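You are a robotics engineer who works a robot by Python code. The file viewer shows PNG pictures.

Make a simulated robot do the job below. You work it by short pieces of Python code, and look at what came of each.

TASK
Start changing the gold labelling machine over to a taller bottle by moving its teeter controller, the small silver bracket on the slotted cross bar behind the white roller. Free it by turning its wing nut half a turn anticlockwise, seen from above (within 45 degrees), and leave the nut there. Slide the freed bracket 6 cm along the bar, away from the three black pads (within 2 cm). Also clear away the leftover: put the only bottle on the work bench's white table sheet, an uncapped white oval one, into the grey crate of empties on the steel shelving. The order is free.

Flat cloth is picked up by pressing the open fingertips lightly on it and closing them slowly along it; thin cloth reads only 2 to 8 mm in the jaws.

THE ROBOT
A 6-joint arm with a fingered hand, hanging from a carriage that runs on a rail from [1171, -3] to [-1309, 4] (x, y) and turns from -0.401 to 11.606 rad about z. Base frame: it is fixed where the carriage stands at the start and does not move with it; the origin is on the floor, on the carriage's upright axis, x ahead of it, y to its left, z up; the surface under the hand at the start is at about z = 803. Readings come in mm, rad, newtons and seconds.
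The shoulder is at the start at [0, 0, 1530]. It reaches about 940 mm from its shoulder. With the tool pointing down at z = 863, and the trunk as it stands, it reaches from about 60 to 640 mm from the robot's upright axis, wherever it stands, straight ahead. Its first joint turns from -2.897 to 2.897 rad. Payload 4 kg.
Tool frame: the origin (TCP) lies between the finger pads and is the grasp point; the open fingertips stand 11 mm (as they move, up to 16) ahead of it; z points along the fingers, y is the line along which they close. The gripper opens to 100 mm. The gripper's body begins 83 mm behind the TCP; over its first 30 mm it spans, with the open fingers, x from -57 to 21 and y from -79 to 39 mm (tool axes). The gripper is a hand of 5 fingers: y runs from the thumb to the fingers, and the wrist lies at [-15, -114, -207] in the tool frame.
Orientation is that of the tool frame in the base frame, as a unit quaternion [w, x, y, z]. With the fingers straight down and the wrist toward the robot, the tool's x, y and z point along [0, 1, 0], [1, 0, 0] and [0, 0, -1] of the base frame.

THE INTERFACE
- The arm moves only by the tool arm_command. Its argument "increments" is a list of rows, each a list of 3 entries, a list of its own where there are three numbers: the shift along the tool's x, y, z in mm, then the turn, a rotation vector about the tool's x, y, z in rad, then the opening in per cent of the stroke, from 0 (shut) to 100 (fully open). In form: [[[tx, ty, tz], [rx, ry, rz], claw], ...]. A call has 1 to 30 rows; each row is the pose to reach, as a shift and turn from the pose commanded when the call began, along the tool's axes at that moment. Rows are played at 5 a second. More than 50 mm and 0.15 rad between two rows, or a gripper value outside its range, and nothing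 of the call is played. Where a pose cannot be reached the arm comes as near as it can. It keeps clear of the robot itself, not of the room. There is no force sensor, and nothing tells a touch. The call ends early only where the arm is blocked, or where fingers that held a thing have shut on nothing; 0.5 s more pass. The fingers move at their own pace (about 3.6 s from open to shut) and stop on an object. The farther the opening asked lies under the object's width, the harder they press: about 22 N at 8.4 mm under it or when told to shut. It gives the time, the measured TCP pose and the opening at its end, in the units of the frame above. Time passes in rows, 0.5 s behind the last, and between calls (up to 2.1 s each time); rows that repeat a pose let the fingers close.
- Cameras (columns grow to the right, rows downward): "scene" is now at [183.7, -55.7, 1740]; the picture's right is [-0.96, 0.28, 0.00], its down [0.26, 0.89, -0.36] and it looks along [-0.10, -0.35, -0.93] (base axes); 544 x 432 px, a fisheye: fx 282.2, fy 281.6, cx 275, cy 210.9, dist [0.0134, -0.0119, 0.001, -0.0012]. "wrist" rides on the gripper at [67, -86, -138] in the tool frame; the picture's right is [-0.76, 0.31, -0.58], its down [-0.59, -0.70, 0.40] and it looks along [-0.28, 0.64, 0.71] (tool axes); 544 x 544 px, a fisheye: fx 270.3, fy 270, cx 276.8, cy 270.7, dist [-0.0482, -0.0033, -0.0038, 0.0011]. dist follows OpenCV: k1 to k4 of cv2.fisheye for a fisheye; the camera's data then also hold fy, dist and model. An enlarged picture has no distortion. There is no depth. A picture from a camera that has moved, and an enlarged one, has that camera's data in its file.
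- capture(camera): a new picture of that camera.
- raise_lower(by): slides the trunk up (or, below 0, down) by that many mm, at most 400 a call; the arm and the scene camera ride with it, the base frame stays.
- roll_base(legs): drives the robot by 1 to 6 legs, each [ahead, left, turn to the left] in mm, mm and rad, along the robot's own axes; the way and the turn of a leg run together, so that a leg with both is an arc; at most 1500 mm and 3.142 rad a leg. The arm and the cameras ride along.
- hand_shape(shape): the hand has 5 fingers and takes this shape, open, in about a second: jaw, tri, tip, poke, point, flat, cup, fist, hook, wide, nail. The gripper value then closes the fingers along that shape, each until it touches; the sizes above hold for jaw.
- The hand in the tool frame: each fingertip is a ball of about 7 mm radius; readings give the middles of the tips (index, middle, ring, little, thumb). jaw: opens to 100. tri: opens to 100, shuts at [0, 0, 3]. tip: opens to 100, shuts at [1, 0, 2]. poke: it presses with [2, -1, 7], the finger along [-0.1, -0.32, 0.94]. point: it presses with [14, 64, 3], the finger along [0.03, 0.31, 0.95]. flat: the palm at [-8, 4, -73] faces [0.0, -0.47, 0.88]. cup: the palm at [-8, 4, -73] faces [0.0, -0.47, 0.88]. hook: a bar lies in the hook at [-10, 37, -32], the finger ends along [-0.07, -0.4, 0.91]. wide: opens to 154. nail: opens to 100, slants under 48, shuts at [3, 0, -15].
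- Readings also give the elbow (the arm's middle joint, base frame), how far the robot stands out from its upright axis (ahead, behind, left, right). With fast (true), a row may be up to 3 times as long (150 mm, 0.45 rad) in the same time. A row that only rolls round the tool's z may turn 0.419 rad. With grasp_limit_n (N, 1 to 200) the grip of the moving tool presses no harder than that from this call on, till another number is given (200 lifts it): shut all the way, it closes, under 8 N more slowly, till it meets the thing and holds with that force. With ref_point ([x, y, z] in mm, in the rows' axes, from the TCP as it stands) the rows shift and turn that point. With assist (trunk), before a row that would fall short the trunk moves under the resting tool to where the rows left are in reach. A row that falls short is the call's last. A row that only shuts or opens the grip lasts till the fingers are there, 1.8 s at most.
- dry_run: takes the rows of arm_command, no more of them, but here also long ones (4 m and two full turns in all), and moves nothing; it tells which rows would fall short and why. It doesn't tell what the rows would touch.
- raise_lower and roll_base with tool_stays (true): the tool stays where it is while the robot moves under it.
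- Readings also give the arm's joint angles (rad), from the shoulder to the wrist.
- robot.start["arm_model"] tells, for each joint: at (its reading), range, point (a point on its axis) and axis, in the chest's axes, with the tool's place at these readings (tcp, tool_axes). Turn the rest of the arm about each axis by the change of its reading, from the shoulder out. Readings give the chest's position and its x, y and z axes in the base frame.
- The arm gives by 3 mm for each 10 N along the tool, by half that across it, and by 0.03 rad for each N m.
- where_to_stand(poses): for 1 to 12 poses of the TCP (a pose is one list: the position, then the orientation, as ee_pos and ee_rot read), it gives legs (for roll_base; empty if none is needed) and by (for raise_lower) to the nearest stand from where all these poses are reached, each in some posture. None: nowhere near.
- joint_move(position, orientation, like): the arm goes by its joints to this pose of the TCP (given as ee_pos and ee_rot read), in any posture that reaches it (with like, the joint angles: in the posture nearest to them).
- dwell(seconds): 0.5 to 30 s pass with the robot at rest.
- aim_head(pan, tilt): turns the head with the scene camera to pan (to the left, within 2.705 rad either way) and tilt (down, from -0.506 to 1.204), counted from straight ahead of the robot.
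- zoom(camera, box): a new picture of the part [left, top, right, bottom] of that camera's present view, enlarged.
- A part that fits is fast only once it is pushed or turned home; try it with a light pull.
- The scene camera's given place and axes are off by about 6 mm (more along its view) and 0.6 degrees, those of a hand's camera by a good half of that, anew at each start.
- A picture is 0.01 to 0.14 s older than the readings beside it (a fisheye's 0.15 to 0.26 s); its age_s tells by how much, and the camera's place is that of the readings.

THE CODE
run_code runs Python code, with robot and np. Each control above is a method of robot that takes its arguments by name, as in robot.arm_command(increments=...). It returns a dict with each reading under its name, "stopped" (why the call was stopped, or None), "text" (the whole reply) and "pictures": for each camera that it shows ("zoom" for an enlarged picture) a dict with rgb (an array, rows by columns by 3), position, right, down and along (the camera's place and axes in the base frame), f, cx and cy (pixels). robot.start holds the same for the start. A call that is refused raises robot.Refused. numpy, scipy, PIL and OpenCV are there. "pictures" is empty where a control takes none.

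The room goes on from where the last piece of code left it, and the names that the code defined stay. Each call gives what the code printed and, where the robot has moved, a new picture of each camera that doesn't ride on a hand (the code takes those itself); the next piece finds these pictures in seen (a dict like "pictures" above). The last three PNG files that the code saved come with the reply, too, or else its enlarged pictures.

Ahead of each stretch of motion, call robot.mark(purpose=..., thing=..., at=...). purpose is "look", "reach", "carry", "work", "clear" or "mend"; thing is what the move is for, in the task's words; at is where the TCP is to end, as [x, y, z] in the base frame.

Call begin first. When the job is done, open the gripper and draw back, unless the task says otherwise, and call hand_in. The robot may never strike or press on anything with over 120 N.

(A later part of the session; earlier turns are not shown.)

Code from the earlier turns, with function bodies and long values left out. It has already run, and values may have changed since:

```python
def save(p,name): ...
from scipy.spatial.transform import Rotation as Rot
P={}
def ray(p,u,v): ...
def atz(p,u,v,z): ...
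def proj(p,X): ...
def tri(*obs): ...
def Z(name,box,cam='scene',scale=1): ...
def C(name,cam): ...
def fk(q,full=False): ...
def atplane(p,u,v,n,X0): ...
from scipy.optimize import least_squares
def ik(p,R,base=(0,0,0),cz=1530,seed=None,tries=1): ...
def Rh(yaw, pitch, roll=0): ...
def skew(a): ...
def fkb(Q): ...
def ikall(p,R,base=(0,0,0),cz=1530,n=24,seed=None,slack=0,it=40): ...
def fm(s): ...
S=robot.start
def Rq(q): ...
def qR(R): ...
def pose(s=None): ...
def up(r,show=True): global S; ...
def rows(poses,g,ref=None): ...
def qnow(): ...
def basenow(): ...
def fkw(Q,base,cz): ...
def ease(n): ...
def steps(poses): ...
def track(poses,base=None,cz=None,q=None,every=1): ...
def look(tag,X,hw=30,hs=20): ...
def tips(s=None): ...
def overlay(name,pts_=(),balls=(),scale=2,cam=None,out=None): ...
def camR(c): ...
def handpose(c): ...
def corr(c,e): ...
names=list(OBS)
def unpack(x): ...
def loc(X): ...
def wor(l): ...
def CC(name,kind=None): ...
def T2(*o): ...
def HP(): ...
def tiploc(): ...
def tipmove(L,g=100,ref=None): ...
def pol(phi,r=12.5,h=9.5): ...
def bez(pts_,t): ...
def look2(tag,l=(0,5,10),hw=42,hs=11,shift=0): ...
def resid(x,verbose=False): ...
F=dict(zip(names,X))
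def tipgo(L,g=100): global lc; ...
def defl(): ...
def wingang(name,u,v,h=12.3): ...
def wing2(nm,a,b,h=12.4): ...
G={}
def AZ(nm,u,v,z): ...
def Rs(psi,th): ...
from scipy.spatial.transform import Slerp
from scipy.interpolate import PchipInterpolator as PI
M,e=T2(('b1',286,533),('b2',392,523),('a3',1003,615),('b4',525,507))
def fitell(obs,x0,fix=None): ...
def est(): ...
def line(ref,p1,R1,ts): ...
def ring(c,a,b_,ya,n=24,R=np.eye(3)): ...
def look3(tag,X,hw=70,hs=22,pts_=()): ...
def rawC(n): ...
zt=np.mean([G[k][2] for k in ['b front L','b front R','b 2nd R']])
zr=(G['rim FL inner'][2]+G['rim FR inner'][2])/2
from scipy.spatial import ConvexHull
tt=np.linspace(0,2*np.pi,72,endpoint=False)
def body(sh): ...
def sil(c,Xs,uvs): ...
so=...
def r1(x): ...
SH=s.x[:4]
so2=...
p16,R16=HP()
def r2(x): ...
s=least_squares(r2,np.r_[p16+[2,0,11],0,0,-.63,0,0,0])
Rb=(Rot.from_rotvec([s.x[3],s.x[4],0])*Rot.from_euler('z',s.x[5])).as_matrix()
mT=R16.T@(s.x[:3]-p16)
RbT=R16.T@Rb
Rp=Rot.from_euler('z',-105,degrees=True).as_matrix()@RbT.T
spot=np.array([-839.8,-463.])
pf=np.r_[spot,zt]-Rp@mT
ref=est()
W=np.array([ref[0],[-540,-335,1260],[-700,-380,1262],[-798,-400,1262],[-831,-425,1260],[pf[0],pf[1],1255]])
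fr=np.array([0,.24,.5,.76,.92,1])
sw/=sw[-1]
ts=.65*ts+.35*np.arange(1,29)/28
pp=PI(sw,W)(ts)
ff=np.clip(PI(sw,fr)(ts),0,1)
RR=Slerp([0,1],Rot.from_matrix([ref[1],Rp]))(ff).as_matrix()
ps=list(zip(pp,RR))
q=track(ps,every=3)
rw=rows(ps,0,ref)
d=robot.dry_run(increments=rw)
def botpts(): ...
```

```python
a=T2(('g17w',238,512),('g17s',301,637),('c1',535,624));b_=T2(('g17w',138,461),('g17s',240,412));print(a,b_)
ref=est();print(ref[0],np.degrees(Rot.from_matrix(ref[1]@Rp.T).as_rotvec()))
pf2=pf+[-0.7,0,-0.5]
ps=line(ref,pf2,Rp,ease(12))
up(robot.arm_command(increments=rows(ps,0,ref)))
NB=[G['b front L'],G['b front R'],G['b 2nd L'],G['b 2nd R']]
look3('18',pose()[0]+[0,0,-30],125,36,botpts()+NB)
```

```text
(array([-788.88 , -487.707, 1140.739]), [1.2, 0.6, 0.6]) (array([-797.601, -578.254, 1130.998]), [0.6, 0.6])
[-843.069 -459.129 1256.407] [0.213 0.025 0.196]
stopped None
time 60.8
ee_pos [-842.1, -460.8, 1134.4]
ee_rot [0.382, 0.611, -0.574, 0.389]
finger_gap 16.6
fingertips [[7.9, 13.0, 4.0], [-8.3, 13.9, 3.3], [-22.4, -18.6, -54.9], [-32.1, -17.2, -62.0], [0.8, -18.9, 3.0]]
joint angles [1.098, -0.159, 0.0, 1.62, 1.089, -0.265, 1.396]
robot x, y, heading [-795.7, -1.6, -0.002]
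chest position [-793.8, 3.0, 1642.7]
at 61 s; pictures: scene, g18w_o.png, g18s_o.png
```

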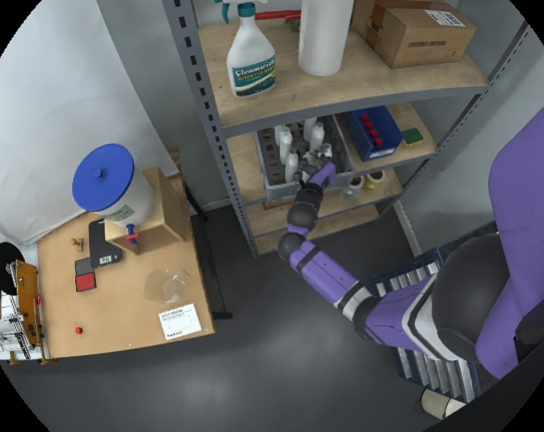

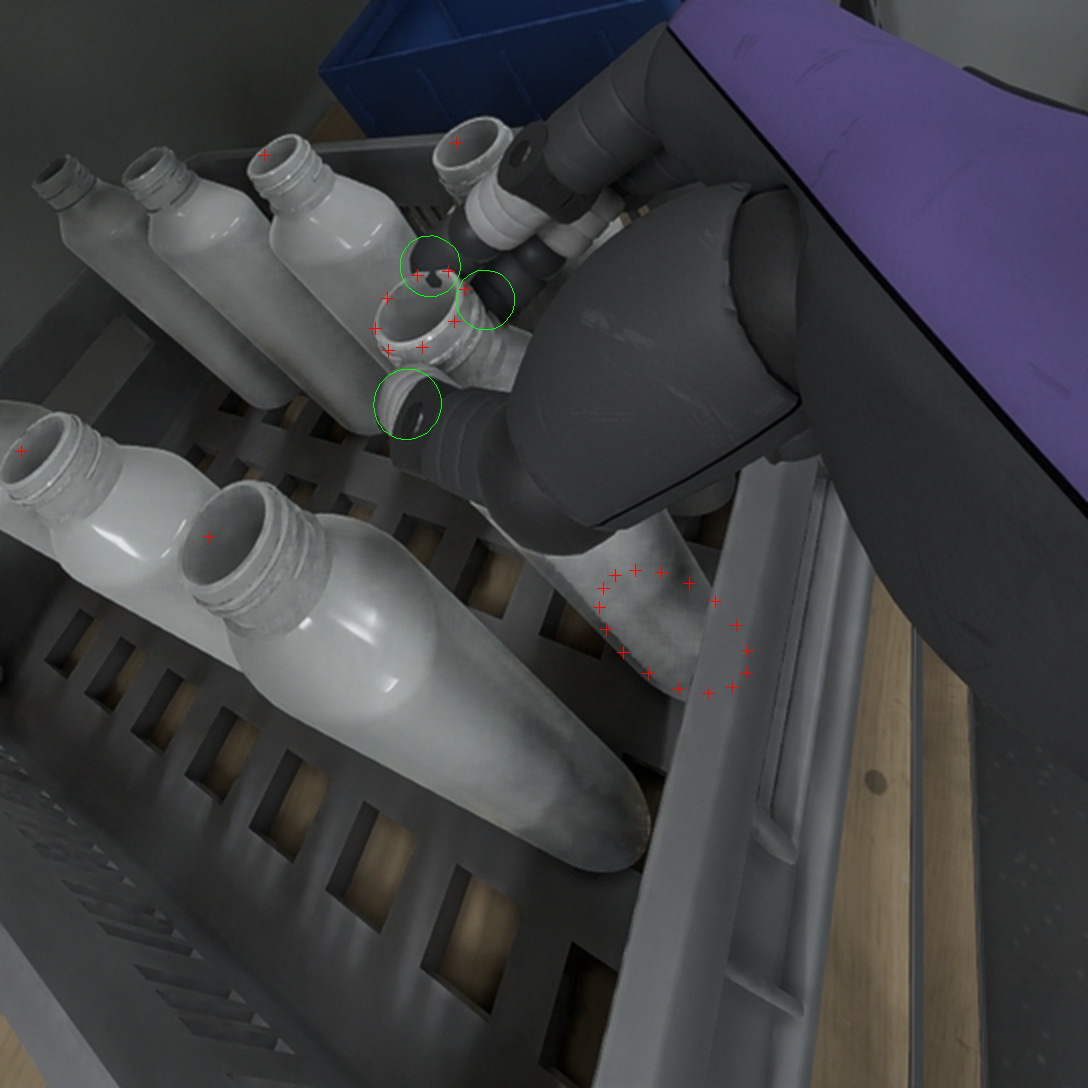

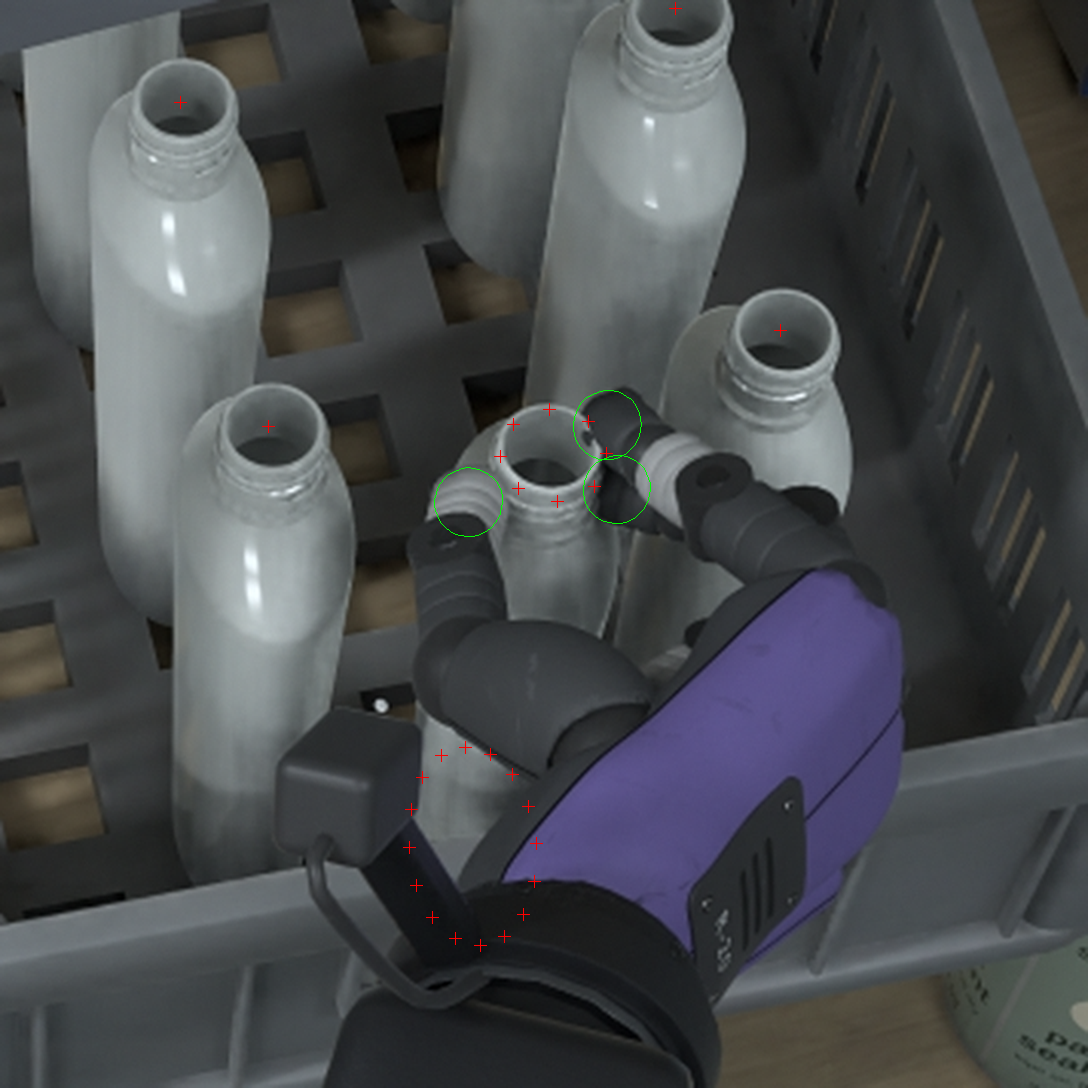

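```python
for nm,a,b_ in [('ours',(421,309),(550,448)),('FL',(223,537),(273,425)),('FR',(467,143),(786,329)),('2L',(32,448),(185,99))]:
    print(nm,*T2(('g18w',*a),('g18s',*b_)))
p,R=HP();print(p,p+R@mT,pf2,np.degrees(Rot.from_matrix(R@Rp.T).as_rotvec()))
```

```text
ours [-842.125 -466.022 1139.912] [0.9, 0.9]
FL [-789.134 -491.19  1135.959] [0.2, 0.2]
FR [-899.066 -478.909 1139.524] [1.1, 1.1]
2L [-796.029 -573.223 1138.824] [0.2, 0.2]
[-843.623 -459.969 1133.725] [-841.14  -463.824 1141.716] [-842.975 -459.129 1133.723] [-0.138  0.094 -0.091]
at 61 s; pictures: none, as the robot has not moved
```

```python
sh=(Rp.T@np.array([0,0,-2.2]))
up(robot.arm_command(increments=[[(sh*.6).tolist(),[0,0,0],0],[sh.tolist(),[0,0,0],0]]),False);print(S['ee_pos'],HP()[0])
robot.mark(purpose='clear',thing='uncapped white oval bottle',at=[-832,-372,1215])
up(robot.arm_command(increments=[[[0,0,0],[0,0,0],g] for g in [24,38]]))
look3('19',pose()[0]+[0,0,-30],125,36,botpts()+NB)
```

```text
[-842.9, -459.9, 1132.4] [-842.678 -460.513 1131.22 ]
stopped None
time 63.1
ee_pos [-842.9, -459.8, 1132.0]
ee_rot [0.382, 0.611, -0.574, 0.389]
finger_gap 37.8
fingertips [[9.0, 26.1, 4.1], [-7.9, 26.0, 4.5], [-23.8, -16.9, -41.0], [-33.0, -15.7, -50.0], [0.5, -26.8, 2.9]]
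joint angles [1.098, -0.157, 0.0, 1.611, 1.086, -0.262, 1.403]
robot x, y, heading [-795.7, -1.6, -0.002]
chest position [-793.8, 3.0, 1642.7]
at 63 s; pictures: scene, g19w_o.png, g19s_o.png
```

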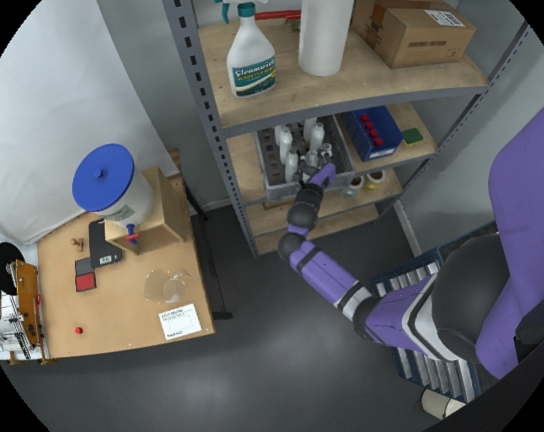

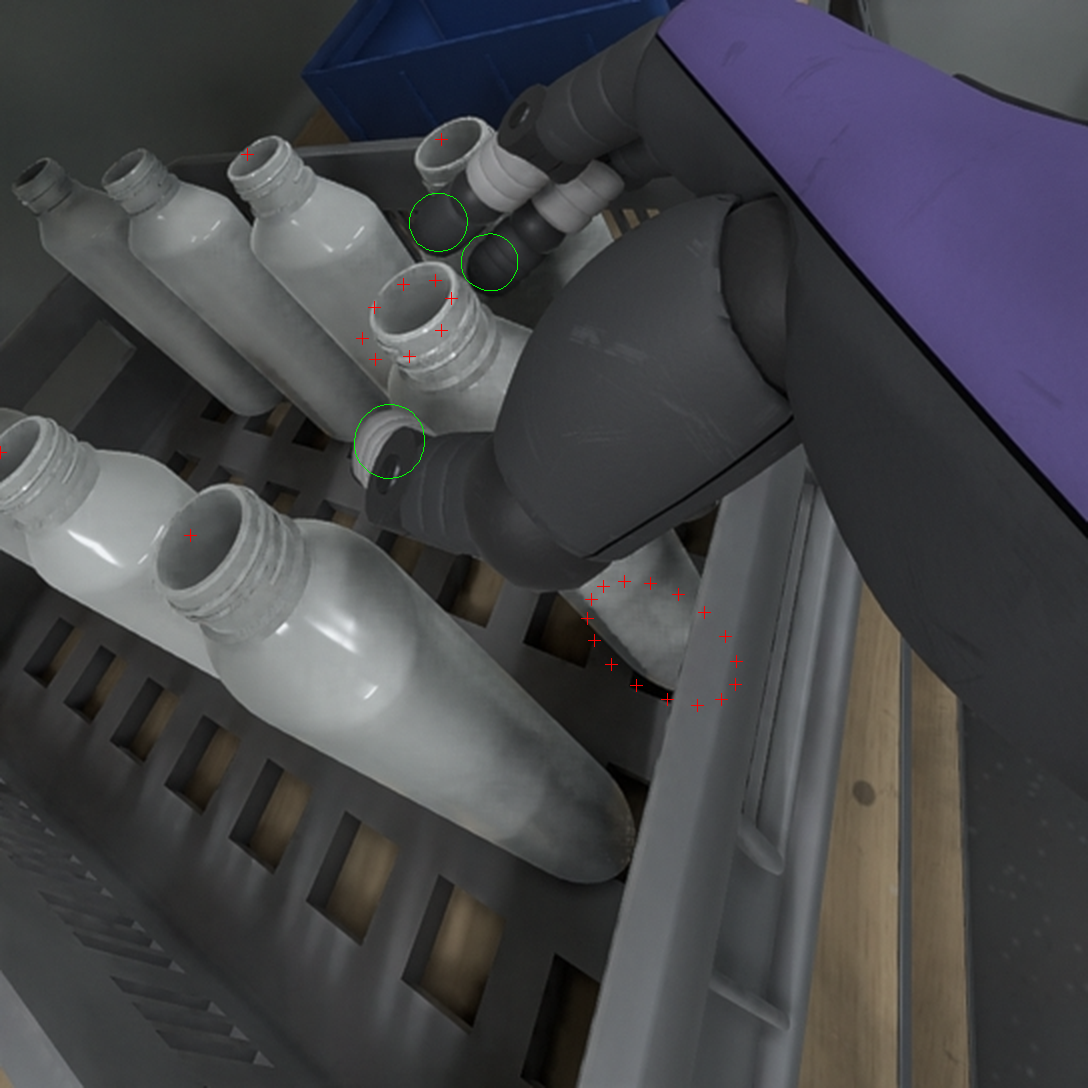

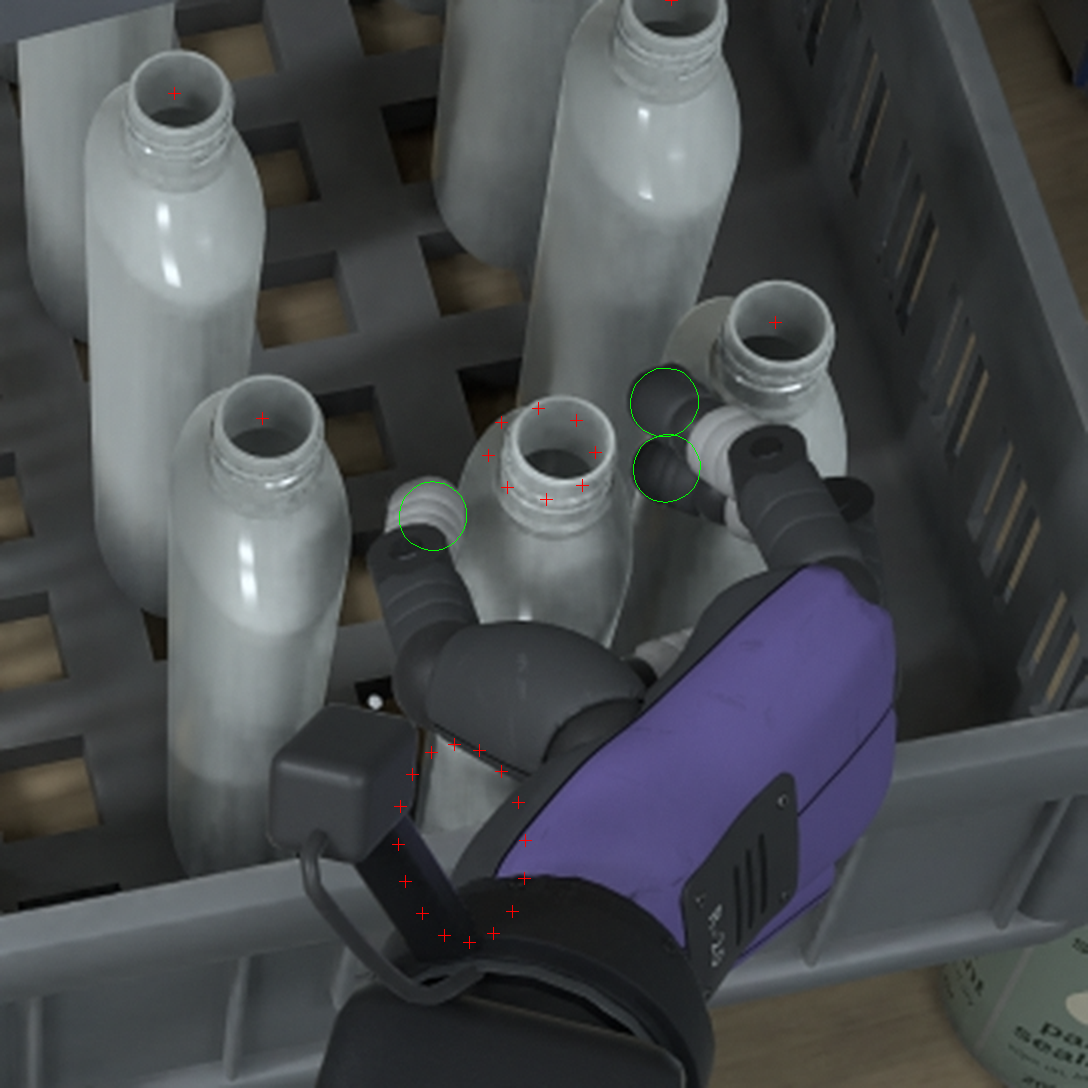

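```python
ref=est();p1=np.array([-790,-350,1205.]);R1=Rs(-62,22)
ts=ease(12);sl=Slerp([0,1],Rot.from_matrix([ref[1],R1]))
ps=[(bez([ref[0],ref[0]+[-3,45,42],ref[0]+[10,85,66],p1],t),sl(np.clip((t-.2)/.8,0,1)).as_matrix()) for t in ts]
print(steps(ps));track(ps,every=2)
gs=[38,38,38,38,42,52,62,72,82,92,100,100]
rw=rows(ps,gs,ref);d=robot.dry_run(increments=rw);print(d['text'])
if 'every row is in reach' in d['text']:
    robot.mark(purpose='clear',thing='uncapped white oval bottle',at=p1.tolist())
    up(robot.arm_command(increments=rw))
    u=proj(P['s16'],[-838,-490,1080]);Z('c6',[u[0]-60,u[1]-60,u[0]+60,u[1]+60],scale=2)
    C('w20','wrist')
    u=proj(rawC('s16'),wor([40,0,10]));print(u);Z('v2',[max(0,u[0]-14),u[1]-14,max(0,u[0]-14)+28,u[1]+14]);overlay('v2',[F[n]+[60,0,0] for n in names[:8]],cam=CC('v2'),out='v2')
```

```text
(np.float64(19.003972657669905), 0.07138727801106974)
0 [-843. -458. 1134.] [([1.07, -0.17, 1.63, 1.11, -0.27, 1.4], 0.36, 80)]
2 [-843. -441. 1149.] [([1.03, -0.22, 1.72, 1.16, -0.29, 1.36], 0.3, 78)]
4 [-839. -413. 1171.] [([1.01, -0.35, 1.9, 1.1, -0.31, 1.32], 0.37, 63)]
6 [-826. -384. 1190.] [([1.02, -0.5, 2.05, 0.95, -0.3, 1.33], 0.52, 43)]
8 [-807. -362. 1201.] [([1.02, -0.6, 2.13, 0.82, -0.28, 1.36], 0.44, 28)]
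10 [-792. -351. 1205.] [([1.0, -0.65, 2.16, 0.76, -0.26, 1.37], 0.41, 22)]
11 [-790. -350. 1205.] [([1.0, -0.65, 2.16, 0.75, -0.26, 1.38], 0.4, 21)]
every row is in reach
fingertips at the last pose, as now bent (base frame): [[-809.0, -368.0, 1212.0], [-812.0, -363.0, 1197.0], [-796.0, -300.0, 1198.0], [-802.0, -291.0, 1193.0], [-764.0, -340.0, 1204.0]]
stopped None
time 66.0
ee_pos [-789.7, -348.7, 1205.6]
ee_rot [0.289, 0.711, -0.426, 0.479]
finger_gap 99.9
fingertips [[8.5, 55.3, -0.8], [-8.1, 57.0, 4.6], [-23.8, -16.9, -41.0], [-32.3, -15.9, -49.1], [-1.2, -58.1, 3.1]]
joint angles [1.065, -0.648, 0.0, 2.159, 0.688, -0.258, 1.368]
robot x, y, heading [-795.7, -1.6, -0.002]
chest position [-793.8, 2.9, 1642.7]
[  2.518 334.321]
at 66 s; pictures: scene, c6.png, w20.png, v2.png
```

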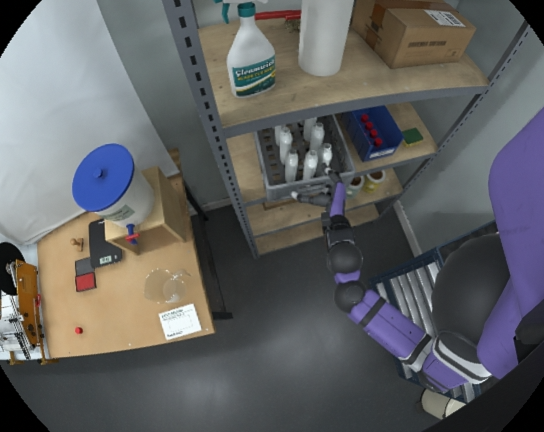

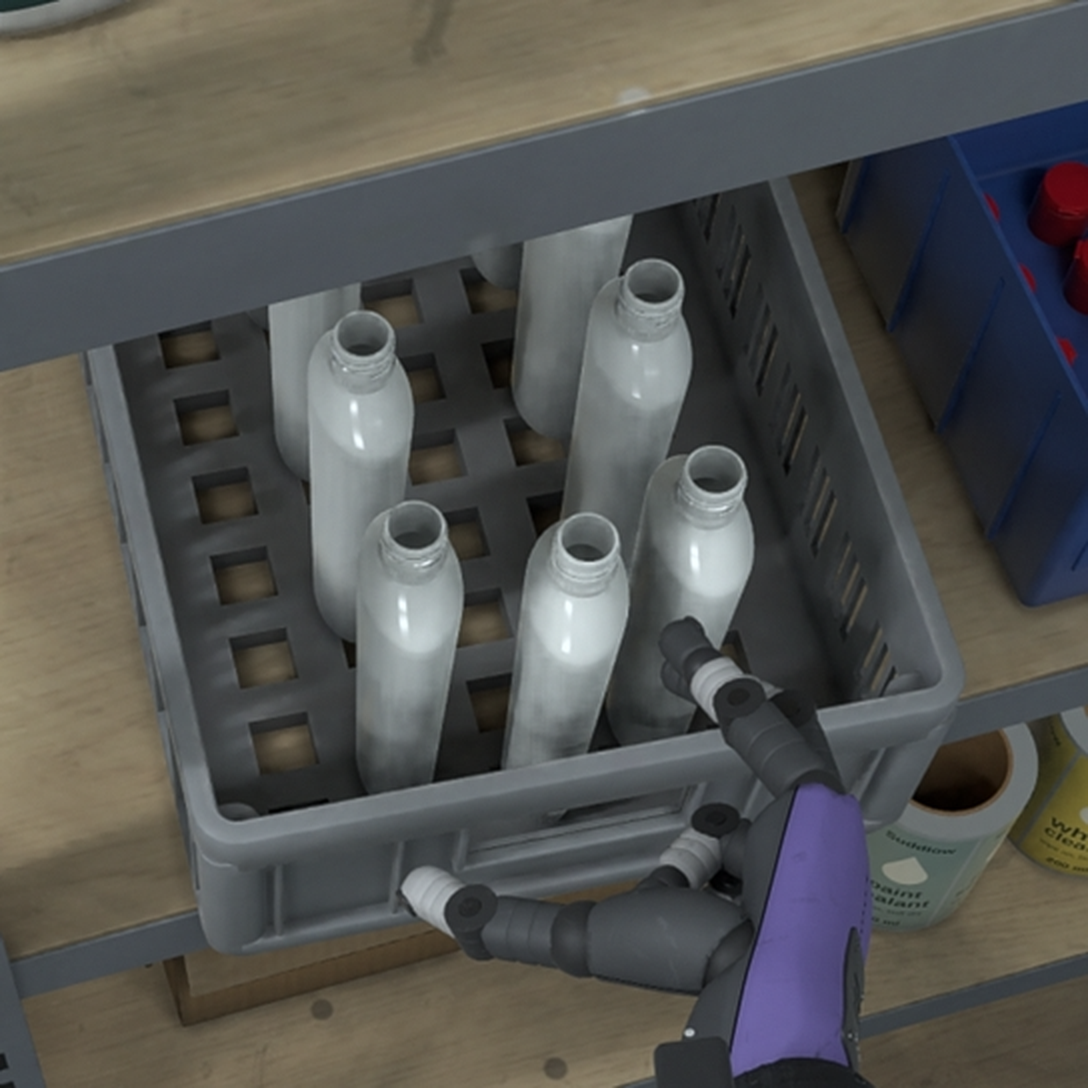

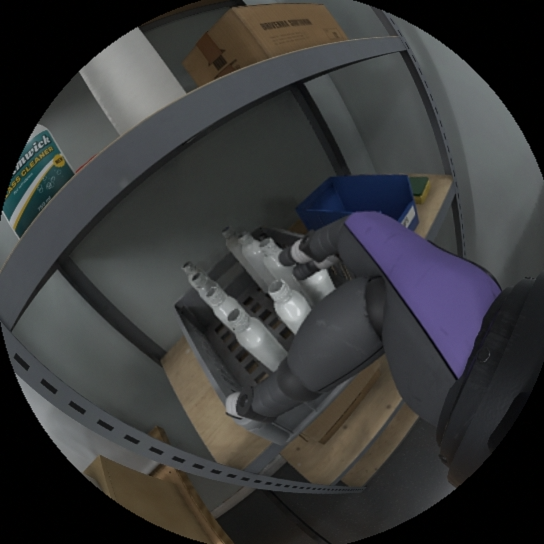

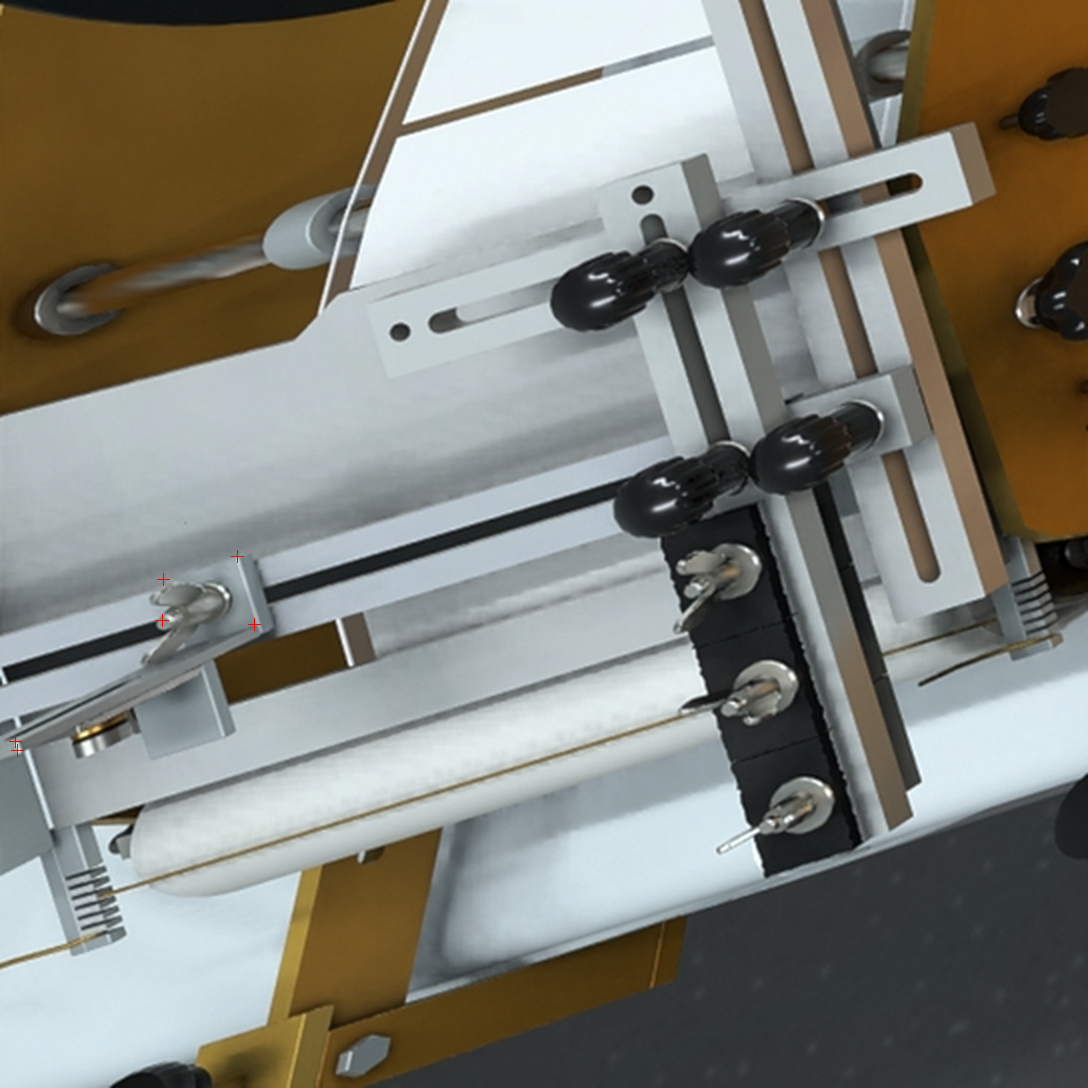

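Request:
hand_in()

```text
Handed in.
```

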